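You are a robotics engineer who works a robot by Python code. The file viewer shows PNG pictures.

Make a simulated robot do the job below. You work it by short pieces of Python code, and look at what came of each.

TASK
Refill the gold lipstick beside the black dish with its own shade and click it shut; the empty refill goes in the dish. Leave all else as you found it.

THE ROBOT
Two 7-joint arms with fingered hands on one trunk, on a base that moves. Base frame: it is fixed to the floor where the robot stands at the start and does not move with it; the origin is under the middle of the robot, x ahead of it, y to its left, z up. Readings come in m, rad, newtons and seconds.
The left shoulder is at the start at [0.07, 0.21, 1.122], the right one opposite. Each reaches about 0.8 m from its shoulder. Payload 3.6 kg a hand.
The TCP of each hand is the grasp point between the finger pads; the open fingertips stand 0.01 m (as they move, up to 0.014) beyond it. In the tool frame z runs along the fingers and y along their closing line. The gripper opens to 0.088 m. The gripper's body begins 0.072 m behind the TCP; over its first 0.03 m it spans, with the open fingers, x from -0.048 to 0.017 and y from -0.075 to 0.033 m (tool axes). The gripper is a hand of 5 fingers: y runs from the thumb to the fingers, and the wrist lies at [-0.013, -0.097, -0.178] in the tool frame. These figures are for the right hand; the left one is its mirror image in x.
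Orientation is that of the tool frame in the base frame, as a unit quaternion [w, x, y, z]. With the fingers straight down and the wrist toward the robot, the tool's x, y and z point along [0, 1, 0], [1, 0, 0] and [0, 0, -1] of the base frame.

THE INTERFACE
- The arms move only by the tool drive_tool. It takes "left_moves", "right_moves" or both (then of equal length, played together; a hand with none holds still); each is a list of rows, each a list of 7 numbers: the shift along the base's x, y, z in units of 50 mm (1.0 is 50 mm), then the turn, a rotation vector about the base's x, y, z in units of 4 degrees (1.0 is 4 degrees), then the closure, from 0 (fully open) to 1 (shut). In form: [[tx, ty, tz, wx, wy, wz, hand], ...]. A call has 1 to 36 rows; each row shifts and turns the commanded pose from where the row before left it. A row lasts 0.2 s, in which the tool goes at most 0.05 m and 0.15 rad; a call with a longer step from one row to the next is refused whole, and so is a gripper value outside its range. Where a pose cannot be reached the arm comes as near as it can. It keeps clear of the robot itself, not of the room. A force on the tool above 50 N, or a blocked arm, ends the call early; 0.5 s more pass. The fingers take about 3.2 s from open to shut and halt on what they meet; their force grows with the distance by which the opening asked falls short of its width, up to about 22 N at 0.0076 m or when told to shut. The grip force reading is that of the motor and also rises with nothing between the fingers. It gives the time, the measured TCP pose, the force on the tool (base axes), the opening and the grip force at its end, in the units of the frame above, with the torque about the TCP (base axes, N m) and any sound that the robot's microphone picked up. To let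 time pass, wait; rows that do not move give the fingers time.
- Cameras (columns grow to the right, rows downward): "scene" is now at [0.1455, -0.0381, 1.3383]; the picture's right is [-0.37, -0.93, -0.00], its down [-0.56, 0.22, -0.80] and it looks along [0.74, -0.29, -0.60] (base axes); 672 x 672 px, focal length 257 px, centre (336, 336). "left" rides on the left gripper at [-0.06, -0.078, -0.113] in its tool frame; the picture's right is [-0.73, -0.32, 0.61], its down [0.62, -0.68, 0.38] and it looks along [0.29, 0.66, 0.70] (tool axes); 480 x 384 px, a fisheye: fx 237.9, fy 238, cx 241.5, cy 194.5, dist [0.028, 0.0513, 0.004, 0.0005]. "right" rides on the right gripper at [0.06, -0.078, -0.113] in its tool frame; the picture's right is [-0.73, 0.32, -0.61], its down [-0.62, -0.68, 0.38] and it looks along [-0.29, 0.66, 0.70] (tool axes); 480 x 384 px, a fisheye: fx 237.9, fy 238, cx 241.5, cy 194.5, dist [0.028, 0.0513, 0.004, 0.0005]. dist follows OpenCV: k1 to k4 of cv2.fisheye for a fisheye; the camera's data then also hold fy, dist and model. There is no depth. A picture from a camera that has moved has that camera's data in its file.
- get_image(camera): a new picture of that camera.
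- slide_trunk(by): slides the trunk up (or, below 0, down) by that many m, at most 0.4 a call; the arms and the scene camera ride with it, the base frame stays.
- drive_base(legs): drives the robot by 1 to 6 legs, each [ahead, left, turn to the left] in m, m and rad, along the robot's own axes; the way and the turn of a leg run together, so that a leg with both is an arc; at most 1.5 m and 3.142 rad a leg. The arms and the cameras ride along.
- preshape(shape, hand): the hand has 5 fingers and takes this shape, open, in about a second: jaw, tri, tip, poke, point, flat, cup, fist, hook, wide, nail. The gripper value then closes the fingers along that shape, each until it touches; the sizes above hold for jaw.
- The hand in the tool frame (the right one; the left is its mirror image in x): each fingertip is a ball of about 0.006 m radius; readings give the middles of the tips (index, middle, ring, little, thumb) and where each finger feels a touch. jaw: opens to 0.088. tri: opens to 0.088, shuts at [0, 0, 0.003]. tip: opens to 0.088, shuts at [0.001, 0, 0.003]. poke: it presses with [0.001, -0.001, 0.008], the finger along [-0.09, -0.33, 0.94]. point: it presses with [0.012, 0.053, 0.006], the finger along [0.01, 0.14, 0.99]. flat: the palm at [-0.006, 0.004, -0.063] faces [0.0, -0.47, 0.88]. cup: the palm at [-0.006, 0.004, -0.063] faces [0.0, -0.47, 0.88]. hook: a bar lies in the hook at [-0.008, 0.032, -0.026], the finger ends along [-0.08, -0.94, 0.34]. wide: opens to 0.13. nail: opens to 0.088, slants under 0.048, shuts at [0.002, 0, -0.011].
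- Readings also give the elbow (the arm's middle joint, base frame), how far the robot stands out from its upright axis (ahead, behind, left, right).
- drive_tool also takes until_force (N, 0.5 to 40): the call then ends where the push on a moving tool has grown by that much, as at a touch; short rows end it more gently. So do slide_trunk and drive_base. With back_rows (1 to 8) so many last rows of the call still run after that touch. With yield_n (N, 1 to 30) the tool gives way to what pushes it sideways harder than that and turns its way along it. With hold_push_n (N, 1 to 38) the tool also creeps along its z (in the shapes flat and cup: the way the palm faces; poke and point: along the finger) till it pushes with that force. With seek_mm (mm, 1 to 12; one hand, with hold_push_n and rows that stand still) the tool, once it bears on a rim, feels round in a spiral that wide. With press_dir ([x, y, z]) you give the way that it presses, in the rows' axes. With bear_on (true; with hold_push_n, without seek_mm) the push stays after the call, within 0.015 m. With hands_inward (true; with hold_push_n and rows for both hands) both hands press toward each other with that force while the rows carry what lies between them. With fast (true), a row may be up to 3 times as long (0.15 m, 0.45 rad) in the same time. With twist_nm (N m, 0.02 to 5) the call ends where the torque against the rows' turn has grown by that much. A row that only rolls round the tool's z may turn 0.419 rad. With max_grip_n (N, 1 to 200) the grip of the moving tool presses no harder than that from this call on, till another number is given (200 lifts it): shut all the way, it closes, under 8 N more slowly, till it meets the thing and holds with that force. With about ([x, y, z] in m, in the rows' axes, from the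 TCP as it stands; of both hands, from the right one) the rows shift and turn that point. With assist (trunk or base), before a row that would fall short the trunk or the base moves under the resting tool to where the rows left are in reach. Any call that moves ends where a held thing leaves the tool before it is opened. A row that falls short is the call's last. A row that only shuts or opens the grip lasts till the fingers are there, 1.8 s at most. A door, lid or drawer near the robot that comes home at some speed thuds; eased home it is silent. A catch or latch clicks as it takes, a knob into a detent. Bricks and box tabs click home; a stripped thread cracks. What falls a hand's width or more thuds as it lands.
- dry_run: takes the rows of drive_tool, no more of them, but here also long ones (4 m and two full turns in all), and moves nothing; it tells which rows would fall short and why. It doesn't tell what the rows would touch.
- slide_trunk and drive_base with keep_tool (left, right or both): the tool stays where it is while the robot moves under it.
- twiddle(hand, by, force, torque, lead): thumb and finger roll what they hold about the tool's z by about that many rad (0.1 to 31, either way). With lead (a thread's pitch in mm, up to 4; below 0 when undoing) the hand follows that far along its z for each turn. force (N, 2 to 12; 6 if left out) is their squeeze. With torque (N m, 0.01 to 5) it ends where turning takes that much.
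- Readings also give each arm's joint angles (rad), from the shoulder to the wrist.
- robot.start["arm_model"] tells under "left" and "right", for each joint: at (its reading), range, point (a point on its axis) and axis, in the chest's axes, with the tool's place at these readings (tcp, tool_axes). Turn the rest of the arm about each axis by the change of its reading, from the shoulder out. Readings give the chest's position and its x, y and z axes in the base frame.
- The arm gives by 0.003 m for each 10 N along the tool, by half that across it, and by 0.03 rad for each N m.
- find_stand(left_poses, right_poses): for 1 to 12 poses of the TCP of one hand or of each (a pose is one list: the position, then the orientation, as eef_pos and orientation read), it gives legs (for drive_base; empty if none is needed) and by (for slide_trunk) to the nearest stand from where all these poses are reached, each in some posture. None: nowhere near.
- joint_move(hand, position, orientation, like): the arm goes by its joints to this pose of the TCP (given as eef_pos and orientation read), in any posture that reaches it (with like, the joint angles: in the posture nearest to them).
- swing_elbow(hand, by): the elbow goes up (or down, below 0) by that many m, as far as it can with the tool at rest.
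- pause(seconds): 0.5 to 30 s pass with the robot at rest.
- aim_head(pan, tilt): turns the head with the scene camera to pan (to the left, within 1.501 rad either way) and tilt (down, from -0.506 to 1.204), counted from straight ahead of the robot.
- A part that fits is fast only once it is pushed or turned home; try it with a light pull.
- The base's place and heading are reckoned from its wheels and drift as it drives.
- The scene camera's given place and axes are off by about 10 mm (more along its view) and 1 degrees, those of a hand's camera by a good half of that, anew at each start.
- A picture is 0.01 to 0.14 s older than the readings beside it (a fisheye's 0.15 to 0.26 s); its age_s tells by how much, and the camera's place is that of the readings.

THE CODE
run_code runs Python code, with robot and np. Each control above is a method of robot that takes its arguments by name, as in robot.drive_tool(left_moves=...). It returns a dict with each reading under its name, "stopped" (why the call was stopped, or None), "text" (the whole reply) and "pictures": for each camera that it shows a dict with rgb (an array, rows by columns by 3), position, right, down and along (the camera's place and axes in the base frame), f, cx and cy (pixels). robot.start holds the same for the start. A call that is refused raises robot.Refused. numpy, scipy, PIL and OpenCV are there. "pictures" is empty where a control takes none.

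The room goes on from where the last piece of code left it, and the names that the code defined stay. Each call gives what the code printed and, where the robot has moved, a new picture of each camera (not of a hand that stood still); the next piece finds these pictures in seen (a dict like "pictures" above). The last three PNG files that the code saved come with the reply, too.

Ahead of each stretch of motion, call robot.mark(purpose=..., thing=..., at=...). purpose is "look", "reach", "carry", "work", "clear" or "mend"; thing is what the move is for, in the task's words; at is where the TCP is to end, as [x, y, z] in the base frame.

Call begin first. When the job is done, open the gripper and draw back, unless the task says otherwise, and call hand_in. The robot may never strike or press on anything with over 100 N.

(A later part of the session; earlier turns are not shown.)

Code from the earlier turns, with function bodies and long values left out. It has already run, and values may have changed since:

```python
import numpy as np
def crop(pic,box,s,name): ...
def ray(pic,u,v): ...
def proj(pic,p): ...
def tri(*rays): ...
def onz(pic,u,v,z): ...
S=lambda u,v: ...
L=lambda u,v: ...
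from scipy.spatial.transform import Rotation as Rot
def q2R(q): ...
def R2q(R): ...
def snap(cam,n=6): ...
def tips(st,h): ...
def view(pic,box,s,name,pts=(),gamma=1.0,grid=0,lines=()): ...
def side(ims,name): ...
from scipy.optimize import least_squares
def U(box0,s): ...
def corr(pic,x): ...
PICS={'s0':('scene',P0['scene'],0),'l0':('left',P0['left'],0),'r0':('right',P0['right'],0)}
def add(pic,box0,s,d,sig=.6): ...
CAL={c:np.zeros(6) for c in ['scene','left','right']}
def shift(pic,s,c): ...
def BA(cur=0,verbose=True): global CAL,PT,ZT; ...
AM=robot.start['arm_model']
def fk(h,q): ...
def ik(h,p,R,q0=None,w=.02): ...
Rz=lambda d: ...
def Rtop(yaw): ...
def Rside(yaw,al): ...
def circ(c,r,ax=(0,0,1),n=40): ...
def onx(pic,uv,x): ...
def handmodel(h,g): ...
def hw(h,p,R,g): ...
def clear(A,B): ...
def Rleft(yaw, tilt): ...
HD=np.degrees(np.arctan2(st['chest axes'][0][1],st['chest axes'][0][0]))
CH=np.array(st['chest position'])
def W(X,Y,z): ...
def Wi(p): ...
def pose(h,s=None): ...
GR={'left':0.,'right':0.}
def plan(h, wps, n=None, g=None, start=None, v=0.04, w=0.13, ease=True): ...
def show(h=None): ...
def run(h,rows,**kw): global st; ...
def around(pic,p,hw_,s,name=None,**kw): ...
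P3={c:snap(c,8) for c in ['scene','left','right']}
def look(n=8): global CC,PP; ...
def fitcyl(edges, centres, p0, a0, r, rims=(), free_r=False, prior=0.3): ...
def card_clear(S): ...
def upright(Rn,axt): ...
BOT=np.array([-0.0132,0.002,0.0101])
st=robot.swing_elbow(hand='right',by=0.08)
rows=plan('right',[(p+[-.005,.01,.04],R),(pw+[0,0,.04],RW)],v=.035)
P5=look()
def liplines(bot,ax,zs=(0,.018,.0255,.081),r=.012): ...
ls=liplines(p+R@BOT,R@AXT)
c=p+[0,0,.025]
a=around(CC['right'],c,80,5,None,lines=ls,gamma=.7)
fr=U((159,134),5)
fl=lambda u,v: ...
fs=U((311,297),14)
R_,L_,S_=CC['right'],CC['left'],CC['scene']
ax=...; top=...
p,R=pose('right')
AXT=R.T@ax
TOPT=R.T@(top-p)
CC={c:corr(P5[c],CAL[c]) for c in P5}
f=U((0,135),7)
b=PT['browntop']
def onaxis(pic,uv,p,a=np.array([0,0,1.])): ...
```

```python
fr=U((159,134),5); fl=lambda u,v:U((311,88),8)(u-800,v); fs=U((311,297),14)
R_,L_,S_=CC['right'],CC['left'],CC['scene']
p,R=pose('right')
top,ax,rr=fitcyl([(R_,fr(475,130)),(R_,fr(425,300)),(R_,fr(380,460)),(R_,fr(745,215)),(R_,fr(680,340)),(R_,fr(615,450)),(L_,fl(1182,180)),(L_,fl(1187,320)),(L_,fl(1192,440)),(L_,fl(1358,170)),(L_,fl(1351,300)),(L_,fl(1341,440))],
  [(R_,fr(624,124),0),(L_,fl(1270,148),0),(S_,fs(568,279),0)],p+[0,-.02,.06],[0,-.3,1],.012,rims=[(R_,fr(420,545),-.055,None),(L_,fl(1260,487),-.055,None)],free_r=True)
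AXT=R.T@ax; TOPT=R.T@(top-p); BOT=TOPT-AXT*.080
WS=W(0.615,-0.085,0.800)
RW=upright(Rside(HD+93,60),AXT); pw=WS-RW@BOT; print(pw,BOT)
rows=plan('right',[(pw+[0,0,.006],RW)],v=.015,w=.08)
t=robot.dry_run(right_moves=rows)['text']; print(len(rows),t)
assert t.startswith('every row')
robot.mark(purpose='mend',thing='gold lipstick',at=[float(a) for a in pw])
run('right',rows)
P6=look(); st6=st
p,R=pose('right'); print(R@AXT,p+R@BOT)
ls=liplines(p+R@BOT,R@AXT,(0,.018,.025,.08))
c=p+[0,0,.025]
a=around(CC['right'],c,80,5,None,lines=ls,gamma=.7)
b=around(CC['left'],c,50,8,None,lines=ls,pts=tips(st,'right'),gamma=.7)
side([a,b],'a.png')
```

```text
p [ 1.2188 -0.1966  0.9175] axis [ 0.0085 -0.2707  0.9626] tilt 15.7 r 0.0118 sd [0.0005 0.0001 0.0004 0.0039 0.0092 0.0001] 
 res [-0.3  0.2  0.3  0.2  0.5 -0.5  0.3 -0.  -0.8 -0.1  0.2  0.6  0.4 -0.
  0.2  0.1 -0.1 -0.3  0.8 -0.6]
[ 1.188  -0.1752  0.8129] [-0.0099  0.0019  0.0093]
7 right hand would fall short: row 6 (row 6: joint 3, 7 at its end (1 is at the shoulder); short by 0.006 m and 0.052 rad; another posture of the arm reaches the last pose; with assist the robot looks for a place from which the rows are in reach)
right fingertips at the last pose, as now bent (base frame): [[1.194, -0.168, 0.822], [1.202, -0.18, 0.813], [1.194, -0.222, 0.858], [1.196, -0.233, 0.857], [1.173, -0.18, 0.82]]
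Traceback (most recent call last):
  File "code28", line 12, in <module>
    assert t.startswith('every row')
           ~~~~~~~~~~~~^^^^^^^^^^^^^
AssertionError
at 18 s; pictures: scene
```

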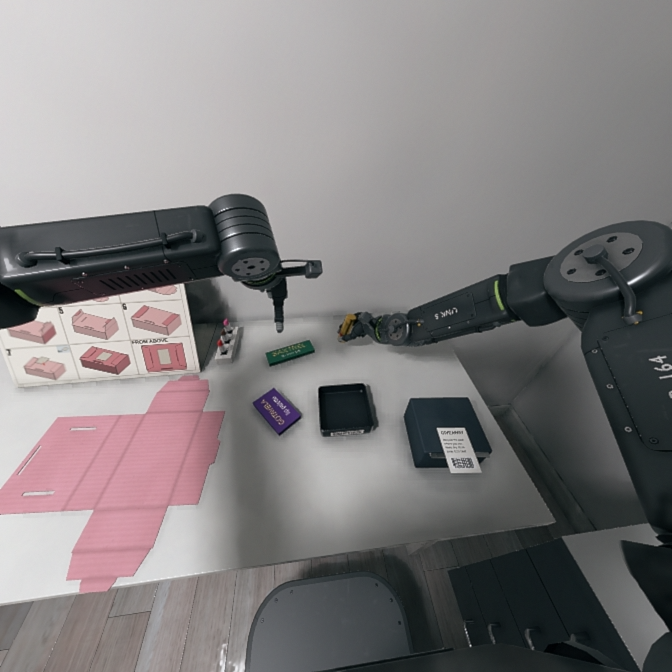

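```python
def ik_e(h,p,R,ez,q0):
    m=AM[h]
    def r(q):
        pp,RR,pts=fk(h,q); return np.r_[(pp-p)*10,Rot.from_matrix(RR@R.T).as_rotvec()*2,(pts[3][2]+CH[2]-ez)*5]
    s=least_squares(r,q0); return s.x,s.cost,fk(h,s.x)[2]+[0,0,CH[2]]
for yaw,al in [(70,60),(80,60),(93,60),(80,31),(93,31),(105,31)]:
    print(yaw,al); q=np.array([.7,.7,-.9,1.5,-1.9,.55,-2.4])
    for ez in (.95,1.0,1.05,1.1,1.15):
        q,c,pts=ik_e('right',np.array([.615,-.085,.816-CH[2]]),Rside(yaw,al),ez,q); print('  ',ez,q.round(2),round(c,5),pts[3].round(3),pts[5].round(3))
for yaw in (65,70,75,80,85):
    RW=upright(Rside(HD+yaw,60),AXT); pw=WS-RW@BOT
    rows=plan('right',[(pw,RW)],v=.015,w=.08)
    for y2 in (85,93):
        r2=plan('right',[(pw+[0,0,.005],Rside(HD+y2,31))],start=(pw,RW))
        print(yaw,y2,robot.dry_run(right_moves=rows+r2)['text'].split('\n')[0][:150])
```

```text
70 60
   0.95 [ 0.83  0.56 -1.03  1.62 -2.68  1.03 -1.64] 0.0 [ 0.281 -0.35   0.95 ] [ 0.49  -0.146  0.964]
   1.0 [ 1.07  0.63 -1.37  1.62 -2.61  0.93 -1.41] 0.0 [ 0.302 -0.367  1.   ] [ 0.49  -0.146  0.964]
   1.05 [ 1.31  0.64 -1.71  1.62 -2.57  0.82 -1.19] 0.0 [ 0.321 -0.369  1.05 ] [ 0.49  -0.146  0.964]
   1.1 [ 1.53  0.58 -2.04  1.62 -2.57  0.71 -0.94] 0.0 [ 0.338 -0.355  1.1  ] [ 0.49  -0.146  0.964]
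   1.15 [ 1.74  0.45 -2.36  1.62 -2.61  0.59 -0.61] 0.0 [ 0.352 -0.324  1.15 ] [ 0.49  -0.146  0.964]
80 60
   0.95 [ 0.82  0.57 -0.98  1.57 -2.51  0.93 -1.92] 0.0 [ 0.278 -0.354  0.95 ] [ 0.502 -0.167  0.964]
   1.0 [ 1.05  0.65 -1.33  1.57 -2.45  0.79 -1.69] 0.0 [ 0.298 -0.373  1.   ] [ 0.502 -0.167  0.964]
   1.05 [ 1.3   0.66 -1.69  1.57 -2.43  0.66 -1.46] 0.0 [ 0.316 -0.375  1.05 ] [ 0.502 -0.167  0.964]
   1.1 [ 1.53  0.61 -2.03  1.57 -2.47  0.53 -1.17] 0.0 [ 0.333 -0.363  1.1  ] [ 0.502 -0.167  0.964]
   1.15 [ 1.74  0.48 -2.38  1.57 -2.63  0.4  -0.74] 0.0 [ 0.348 -0.332  1.15 ] [ 0.502 -0.167  0.964]
93 60
   0.95 [ 0.82  0.55 -0.91  1.47 -2.23  0.87 -2.34] 0.0 [ 0.28  -0.351  0.95 ] [ 0.523 -0.19   0.964]
   1.0 [ 1.05  0.65 -1.29  1.47 -2.12  0.69 -2.16] 0.0 [ 0.298 -0.373  1.   ] [ 0.523 -0.19   0.964]
   1.05 [ 1.3   0.67 -1.67  1.47 -2.05  0.51 -1.98] 0.0 [ 0.316 -0.377  1.05 ] [ 0.523 -0.19   0.964]
   1.1 [ 1.53  0.61 -2.04  1.47 -2.05  0.32 -1.74] 0.0 [ 0.332 -0.365  1.1  ] [ 0.523 -0.19   0.964]
   1.15 [ 1.74  0.48 -2.41  1.47 -2.47  0.13 -1.06] 0.0 [ 0.348 -0.332  1.15 ] [ 0.523 -0.19   0.964]
80 31
   0.95 [ 0.77  0.69 -1.08  1.48 -2.15  0.3  -1.92] 0.0 [ 0.253 -0.385  0.95 ] [ 0.492 -0.225  0.897]
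   1.0 [ 1.04  0.75 -1.5   1.48 -2.7   0.14 -1.12] 0.0 [ 0.279 -0.397  1.   ] [ 0.492 -0.225  0.897]
   1.05 [ 1.32  0.72 -1.93  1.48 -3.92  0.19  0.35] 0.0 [ 0.306 -0.39   1.05 ] [ 0.492 -0.225  0.897]
   1.1 [ 1.56  0.59 -2.35  1.48 -4.18  0.39  0.88] 0.0 [ 0.333 -0.363  1.1  ] [ 0.492 -0.225  0.897]
   1.15 [ 1.76  0.31 -2.82  1.48 -4.13  0.69  1.24] 0.0 [ 0.362 -0.293  1.15 ] [ 0.492 -0.225  0.897]
93 31
   0.95 [ 0.79  0.63 -1.01  1.29 -1.31  0.47 -2.87] 0.0 [ 0.266 -0.37   0.95 ] [ 0.527 -0.249  0.897]
   1.0 [ 1.05  0.7  -1.47  1.29 -0.71  0.28 -3.2 ] 0.0 [ 0.289 -0.385  1.   ] [ 0.527 -0.249  0.897]
   1.05 [ 1.32  0.67 -1.94  1.29  0.43  0.24 -4.08] 0.0 [ 0.314 -0.379  1.05 ] [ 0.527 -0.249  0.897]
   1.1 [ 1.57  0.53 -2.41  1.29  1.25  0.44 -4.59] 0.0 [ 0.341 -0.349  1.1  ] [ 0.527 -0.249  0.897]
   1.15 [ 1.75  0.08 -3.16  1.3   1.91  0.94 -4.59] 0.00015 [ 0.373 -0.235  1.147] [ 0.526 -0.248  0.898]
105 31
   0.95 [ 0.84  0.52 -0.91  1.05 -1.13  0.78 -3.22] 0.0 [ 0.286 -0.342  0.95 ] [ 0.563 -0.264  0.897]
   1.0 [ 1.08  0.61 -1.45  1.05 -0.53  0.61 -3.47] 0.0 [ 0.306 -0.36   1.   ] [ 0.563 -0.264  0.897]
   1.05 [ 1.34  0.57 -1.99  1.05  0.2   0.57 -3.88] 0.0 [ 0.33  -0.353  1.05 ] [ 0.563 -0.264  0.897]
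   1.1 [ 1.58  0.39 -2.61  1.05  1.02  0.74 -4.28] 0.0 [ 0.357 -0.311  1.1  ] [ 0.563 -0.264  0.897]
   1.15 [ 1.7   0.1  -3.15  1.12  1.62  1.   -4.42] 0.00674 [ 0.374 -0.241  1.132] [ 0.556 -0.261  0.905]
65 85 right hand would fall short: row 3, 4, 5, 6 (row 3: joint 3, 7 at its end (1 is at the shoulder); short by 0.005 m and 0.052 rad; another posture of t
65 93 right hand would fall short: row 3, 4, 5, 6, 14 (row 3: joint 3, 7 at its end (1 is at the shoulder); short by 0.005 m and 0.052 rad; another posture 
70 85 right hand would fall short: row 3, 4, 5, 6 (row 3: joint 3, 7 at its end (1 is at the shoulder); short by 0.006 m and 0.052 rad; another posture of t
70 93 right hand would fall short: row 3, 4, 5, 6, 14 (row 3: joint 3, 7 at its end (1 is at the shoulder); short by 0.006 m and 0.052 rad; another posture 
75 85 right hand would fall short: row 3, 4, 5 (row 3: joint 3, 7 at its end (1 is at the shoulder); short by 0.009 m and 0.052 rad; another posture of the 
75 93 right hand would fall short: row 3, 4, 5 (row 3: joint 3, 7 at its end (1 is at the shoulder); short by 0.009 m and 0.052 rad; another posture of the 
80 85 right hand would fall short: row 3, 4, 5 (row 3: joint 3, 7 at its end (1 is at the shoulder); short by 0.006 m and 0.035 rad; another posture of the 
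80 93 right hand would fall short: row 3, 4, 5 (row 3: joint 3, 7 at its end (1 is at the shoulder); short by 0.006 m and 0.035 rad; another posture of the 
85 85 right hand would fall short: row 4, 5 (row 4: joint 3, 7 at its end (1 is at the shoulder); short by 0.011 m and 0.087 rad; another posture of the arm
85 93 right hand would fall short: row 4, 5 (row 4: joint 3, 7 at its end (1 is at the shoulder); short by 0.011 m and 0.087 rad; another posture of the arm
at 18 s; pictures: scene
```

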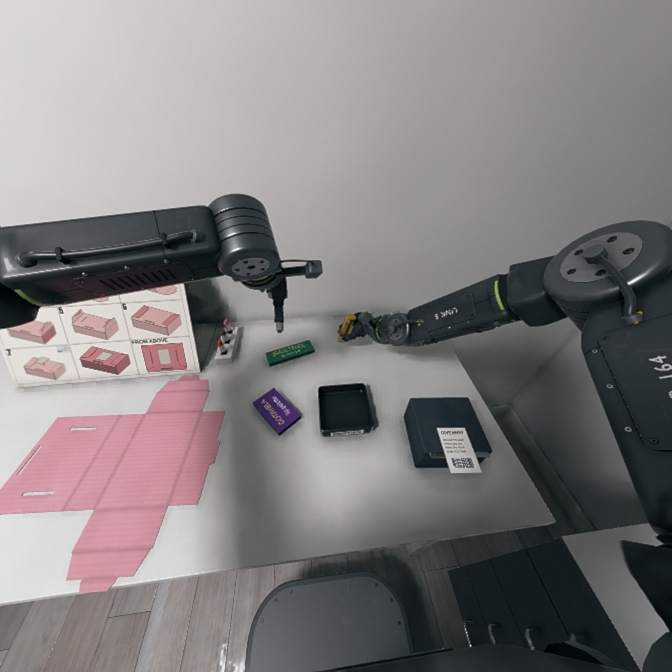

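```python
p,R=pose('right')
WS=W(0.62,-0.085,0.800)
for yaw in (96,100,104):
    RW=upright(Rside(HD+yaw,60),AXT); pw=WS-RW@BOT
    rows=plan('right',[((p+pw)/2+[0,0,.005],Rside(HD+yaw-4,49)),(pw,RW)],v=.015,w=.09)
    for y2 in (90,95):
        r2=plan('right',[(pw+[0,0,.005],Rside(HD+y2,31))],start=(pw,RW))
        print(yaw,y2,len(rows),robot.dry_run(right_moves=rows+r2)['text'].split('\n')[0][:150])
```

```text
96 90 7 every row is in reach
96 95 7 every row is in reach
100 90 8 every row is in reach
100 95 8 every row is in reach
104 90 9 every row is in reach
104 95 9 every row is in reach
at 18 s; pictures: scene
```

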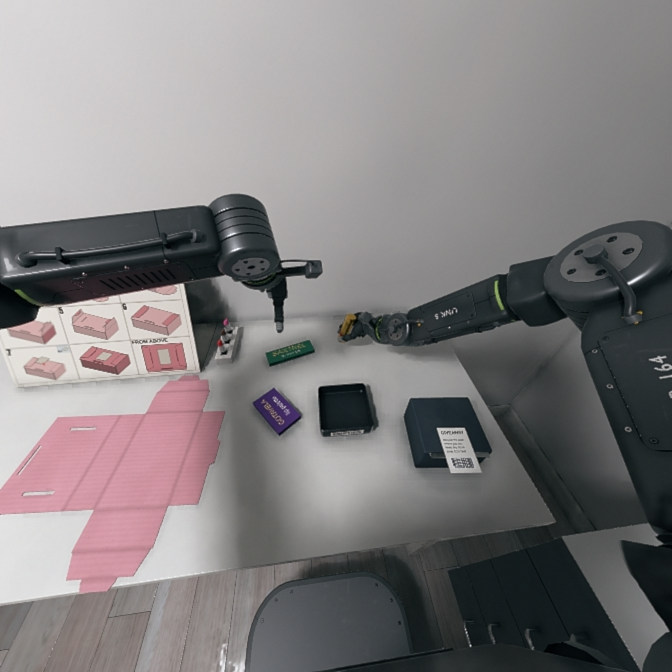

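```python
yaw=98
RW=upright(Rside(HD+yaw,60),AXT); pw=WS-RW@BOT
rows=plan('right',[((p+pw)/2+[0,0,.005],Rside(HD+yaw-4,49)),(pw+[0,0,.007],RW)],v=.015,w=.09)
t=robot.dry_run(right_moves=rows)['text']; assert t.startswith('every row')
robot.mark(purpose='mend',thing='gold lipstick',at=[float(a) for a in pw])
run('right',rows)
P6=look(); st6=st
p,R=pose('right'); print(R@AXT,p+R@BOT)
ls=liplines(p+R@BOT,R@AXT,(0,.018,.025,.08))
c=p+[0,0,.025]
a=around(CC['right'],c,80,5,None,lines=ls,gamma=.7)
b=around(CC['left'],c,50,8,None,lines=ls,pts=tips(st,'right'),gamma=.7)
side([a,b],'a.png')
```

```text
right pos [1.191, -0.1773, 0.823] F [-0.4, -0.6, -1.0] T [-0.01, -0.02, 0.02] w 0.016 gf 19.9 q [1.826, 0.405, -2.548, 1.452, -0.826, -0.028, -2.66] elb [ 0.3528 -0.3164  1.1711]
stopped: None ['right_touch: [[0.0052, 0.008, 0.0012], [-0.0072, 0.0135, 0.0031], -, -, [-0.0006, -0.0095, 0.0013]]', "right joints allow a turn about the tool's z of: [0.0, 0.0]", 'chest position: [0.574, -0.2191, 1.1216]']
[-0.0001 -0.0042  1.    ] [ 1.1942 -0.1805  0.8101]
box (167, 136, 327, 296) s 5
box (328, 114, 428, 214) s 8
at 21 s; pictures: scene, right, a.png
```

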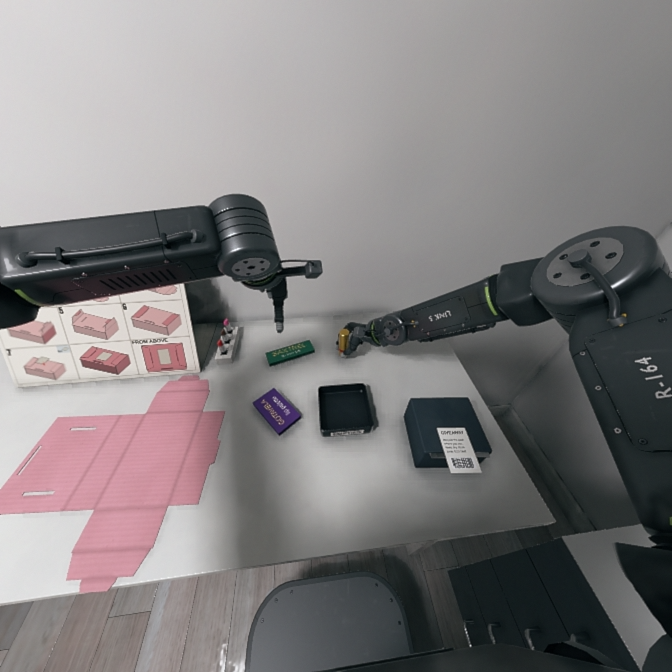

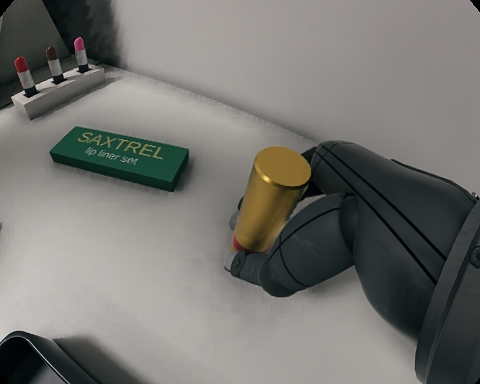

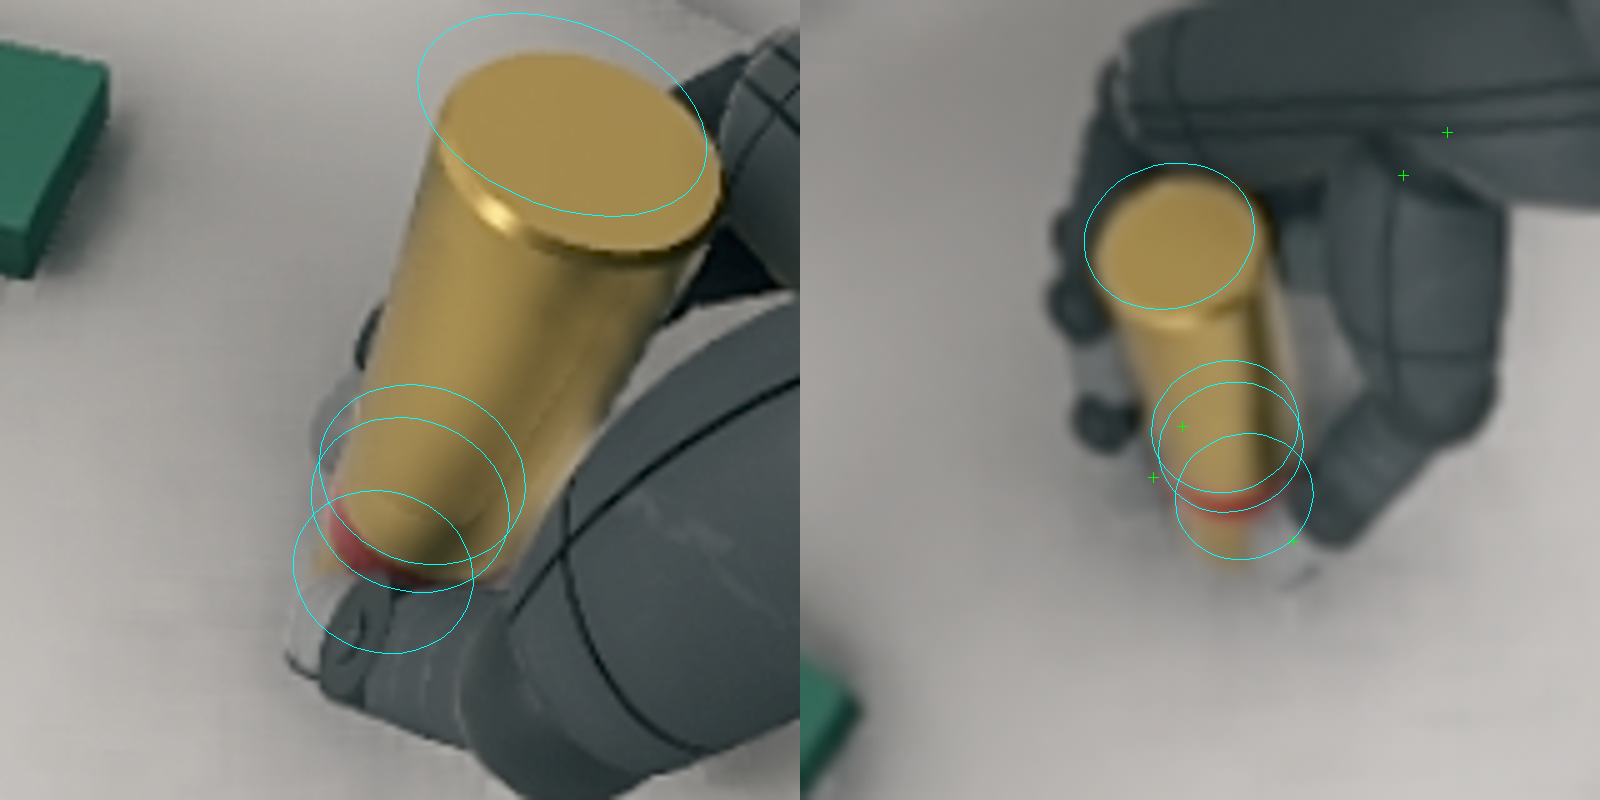

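```python
rows=[[0,0,-.04,0,0,0,1.]]*2+[[0,0,-.025,0,0,0,1.]]*9
run('right',rows,until_force=2.5)
P7=look(); st7=st
p,R=pose('right'); print(R@AXT,p+R@BOT,tips(st,'right'))
ls=liplines(p+R@BOT,R@AXT,(0,.018,.025,.08))
c=p+[0,0,.025]
a=around(CC['right'],c,80,5,None,lines=ls,gamma=.7)
b=around(CC['left'],c,50,8,None,lines=ls,pts=tips(st,'right'),gamma=.7)
side([a,b],'a.png')
```

```text
right pos [1.1911, -0.1764, 0.8147] F [-0.4, -0.4, 1.0] T [-0.01, -0.01, -0.01] w 0.0168 gf 20.0 q [1.808, 0.4, -2.548, 1.443, -0.829, -0.038, -2.658] elb [ 0.3534 -0.3165  1.1663]
stopped: stopped in row 8 (right hand): the force on the tool changed by as much as was asked; the commanded pose now lies on the row's line, as far along as the tool got ['right_touch: [[0.0054, 0.0069, 0.0013], [-0.0062, 0.0126, 0.0013], -, -, [0.0011, -0.0102, 0.0011]]', "right joints allow a turn about the tool's z of: [0.0, -0.175]", 'chest position: [0.5737, -0.2191, 1.1216]', "stopped in row 8 (right hand): the force on the tool changed by as much as was asked; the commanded pose now lies on the row's line, as far along as the tool got"]
[-0.0001 -0.0042  1.    ] [ 1.1943 -0.1796  0.8018] [[ 1.1978 -0.1663  0.8154]
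 [ 1.207  -0.1765  0.8095]
 [ 1.2022 -0.2204  0.8523]
 [ 1.2059 -0.2307  0.8505]
 [ 1.1773 -0.1789  0.8149]]
box (170, 137, 330, 297) s 5
box (328, 118, 428, 218) s 8
at 23 s; pictures: scene, right, a.png
```

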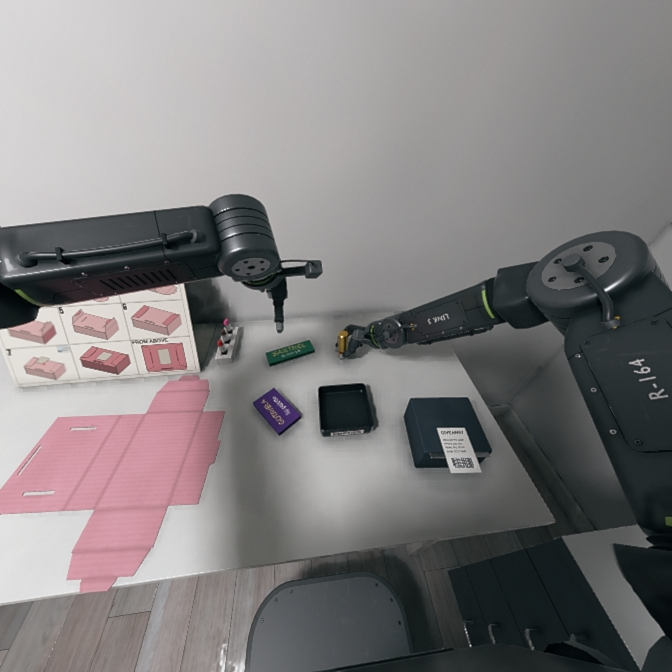

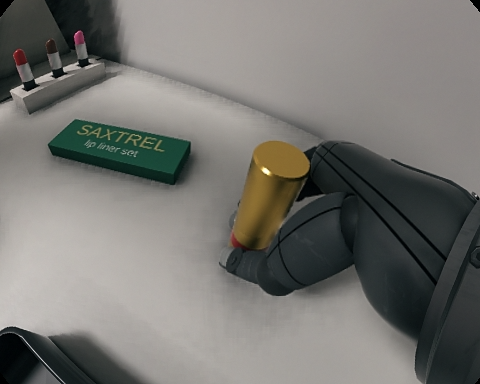

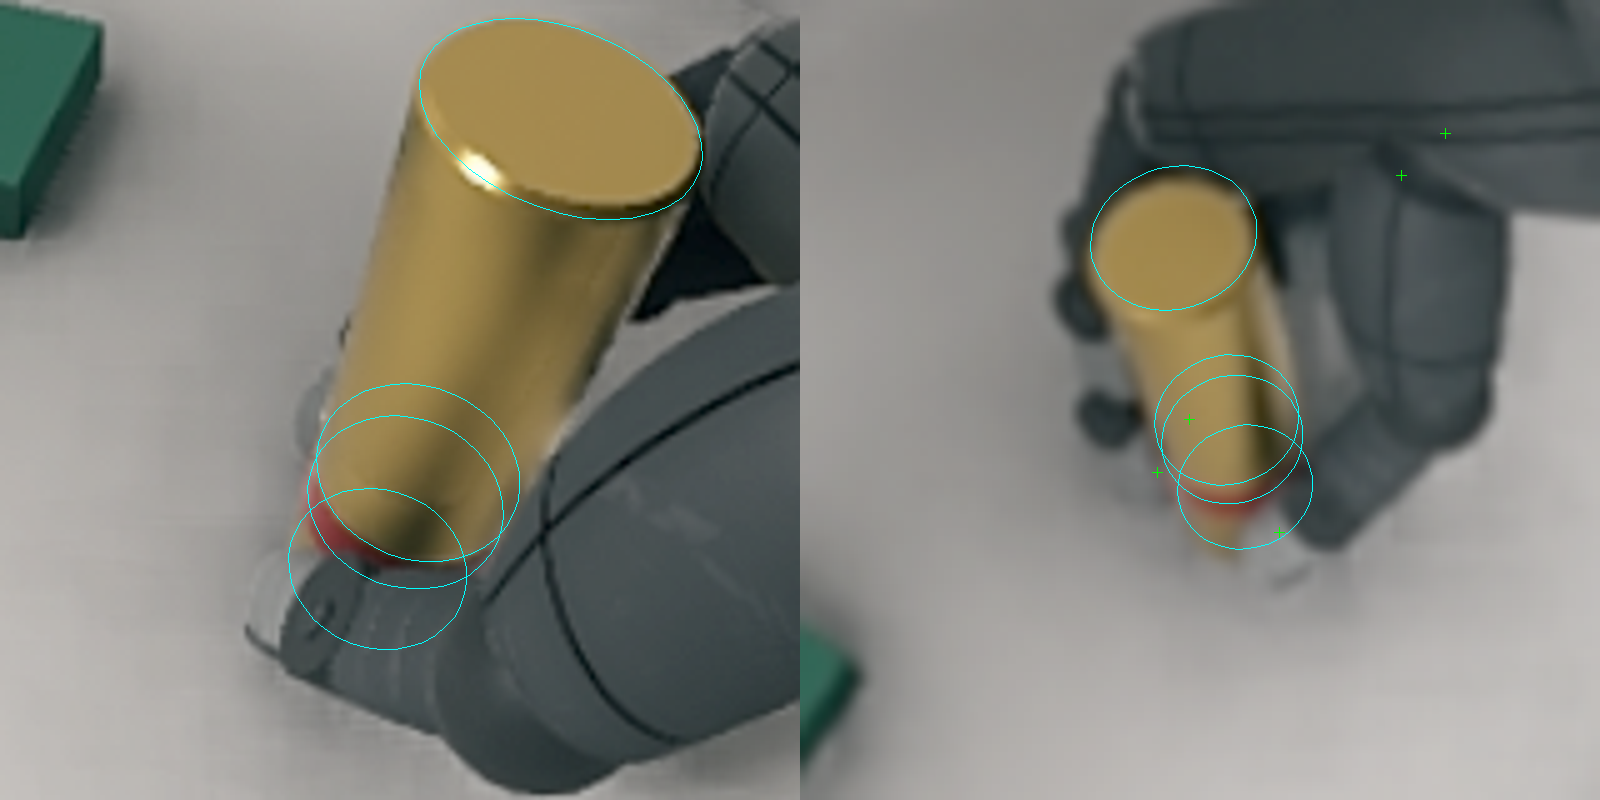

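```python
ZT=0.8012
WS=np.array([1.1935,-0.1795,ZT])
RH=Rside(HD+94,33)
ph=WS+[0,0,.021]-RH@np.array([0,0,.004])
rows=[[0,0,0,0,0,0,g] for g in (.88,.82,.76,.68,.58)]
GR['right']=.58
rows+=plan('right',[(ph,RH,.5)],w=.11)
t=robot.dry_run(right_moves=rows)['text']; print(t); assert t.startswith('every row')
run('right',rows)
P8=look(); st8=st
ls=liplines(WS,np.array([0,0,1.]),(0,.018,.025,.08))
c=WS+[0,0,.04]
a=around(CC['right'],c,80,5,None,lines=ls,gamma=.7,pts=tips(st,'right'))
b=around(CC['left'],c,50,8,None,lines=ls,pts=tips(st,'right'),gamma=.7)
side([a,b],'a.png')
around(CC['scene'],c,30,14,'b.png',lines=ls,pts=tips(st,'right'),gamma=.7)
```

```text
every row is in reach
right fingertips at the last pose, as now bent (base frame): [[1.202, -0.175, 0.827], [1.209, -0.181, 0.816], [1.206, -0.24, 0.836], [1.208, -0.248, 0.83], [1.18, -0.185, 0.824]]
right pos [1.1942, -0.1832, 0.8242] F [0.2, 0.9, -0.3] T [0.02, -0.02, 0.01] w 0.0429 gf 0.1 q [1.049, 0.719, -1.41, 1.319, -0.977, 0.326, -2.99] elb [ 0.2847 -0.3924  1.0039]
stopped: None ["right joints allow a turn about the tool's z of: [1.92, 0.0]", 'chest position: [0.5737, -0.2194, 1.1215]']
box (145, 140, 305, 300) s 5
box (329, 115, 429, 215) s 8
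box (312, 314, 372, 374) s 14
at 26 s; pictures: scene, right, a.png, b.png
```

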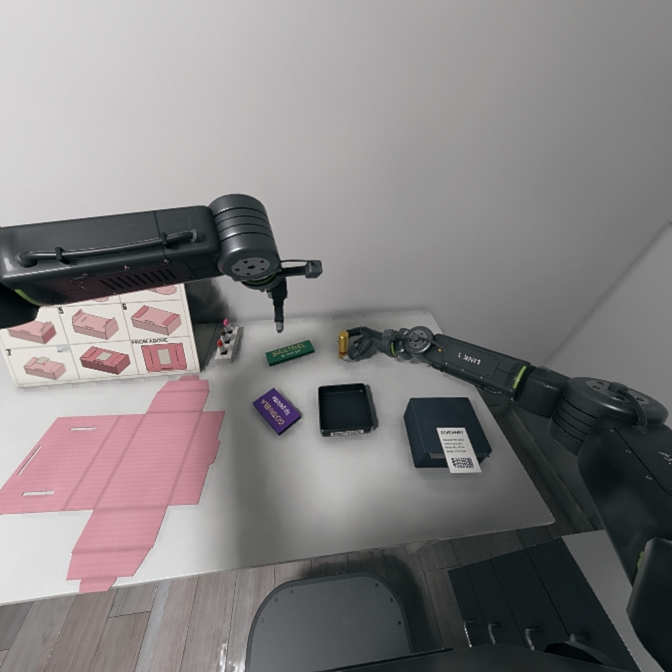

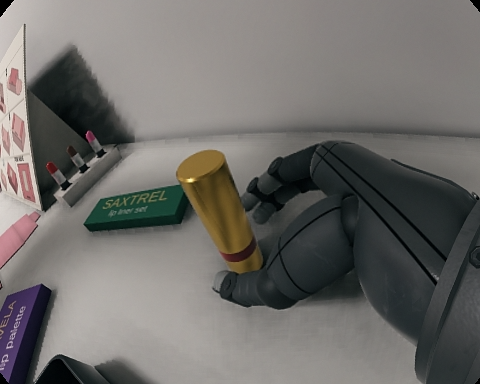

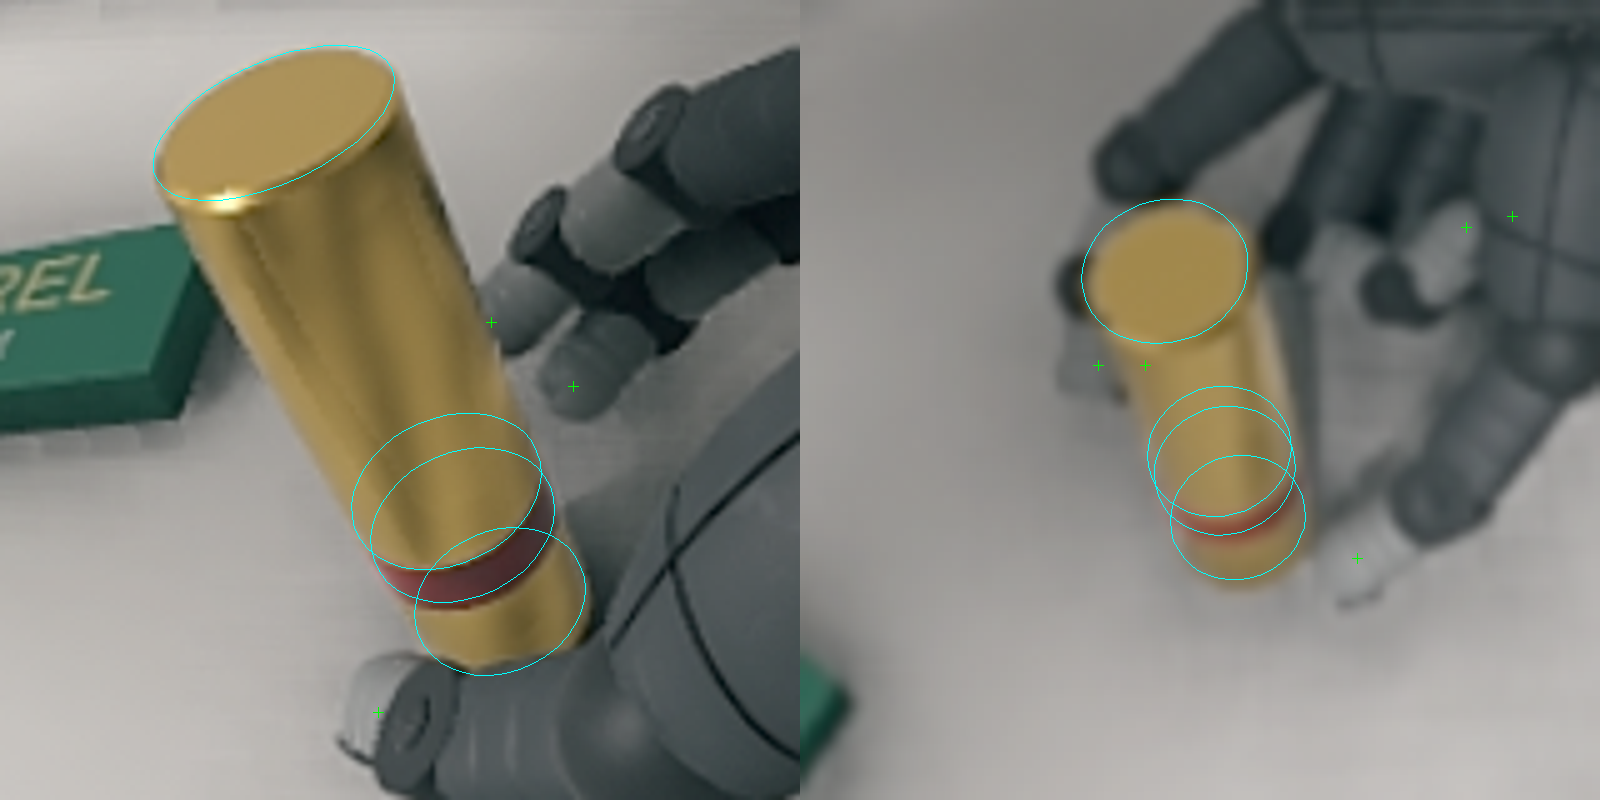

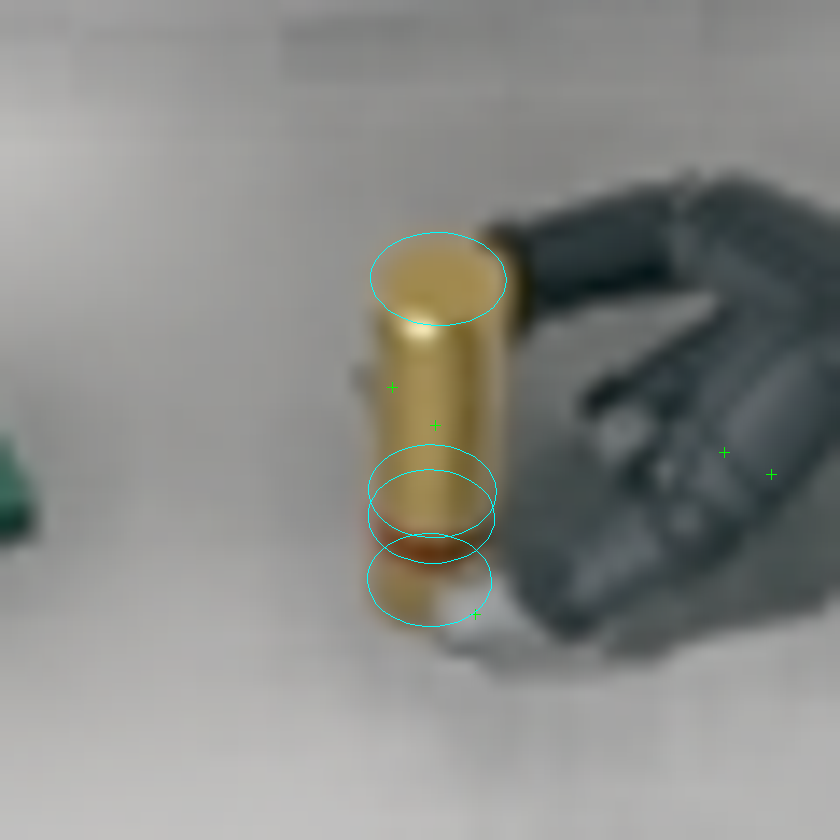

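```python
def armpts(h):
    Rc=np.array(st['chest axes']).T; return fk(h,st[h+'_joint angles'])[2]@Rc.T+np.array(st['chest position'])
ap=armpts('right'); print([Wi(a) for a in ap])
bx=np.linspace(PT['bxtop'],PT['bxtop2'],20); fa=np.linspace(ap[4],ap[5],30)
print('axis to box edge',np.linalg.norm(bx[:,None]-fa[None],axis=2).min())
view(CC['scene'],(370,300,570,440),7,'a.png',lines=[fa,bx,circ(fa[15],.05,ap[5]-ap[4]),circ(fa[-1],.05,ap[5]-ap[4])],gamma=.6)
PICS.update({'s8':('scene',P8['scene'],1),'l8':('left',P8['left'],1),'r8':('right',P8['right'],1),'r7':('right',P7['right'],1)})
view(P7['right'],(0,20,200,190),7,'b.png',gamma=.8)
view(P8['right'],(0,120,200,330),6,'c.png',gamma=.8)
```

```text
[array([ 0.0697, -0.1408,  1.1217]), array([ 0.0697, -0.2087,  1.1218]), array([ 0.1296, -0.2693,  1.0872]), array([ 0.2884, -0.3891,  1.0012]), array([ 0.3753, -0.3614,  0.9665]), array([ 0.5308, -0.2515,  0.9123]), array([ 0.5612, -0.2127,  0.8878])]
axis to box edge 0.07509385553548938
at 26 s; pictures: a.png, b.png, c.png
```

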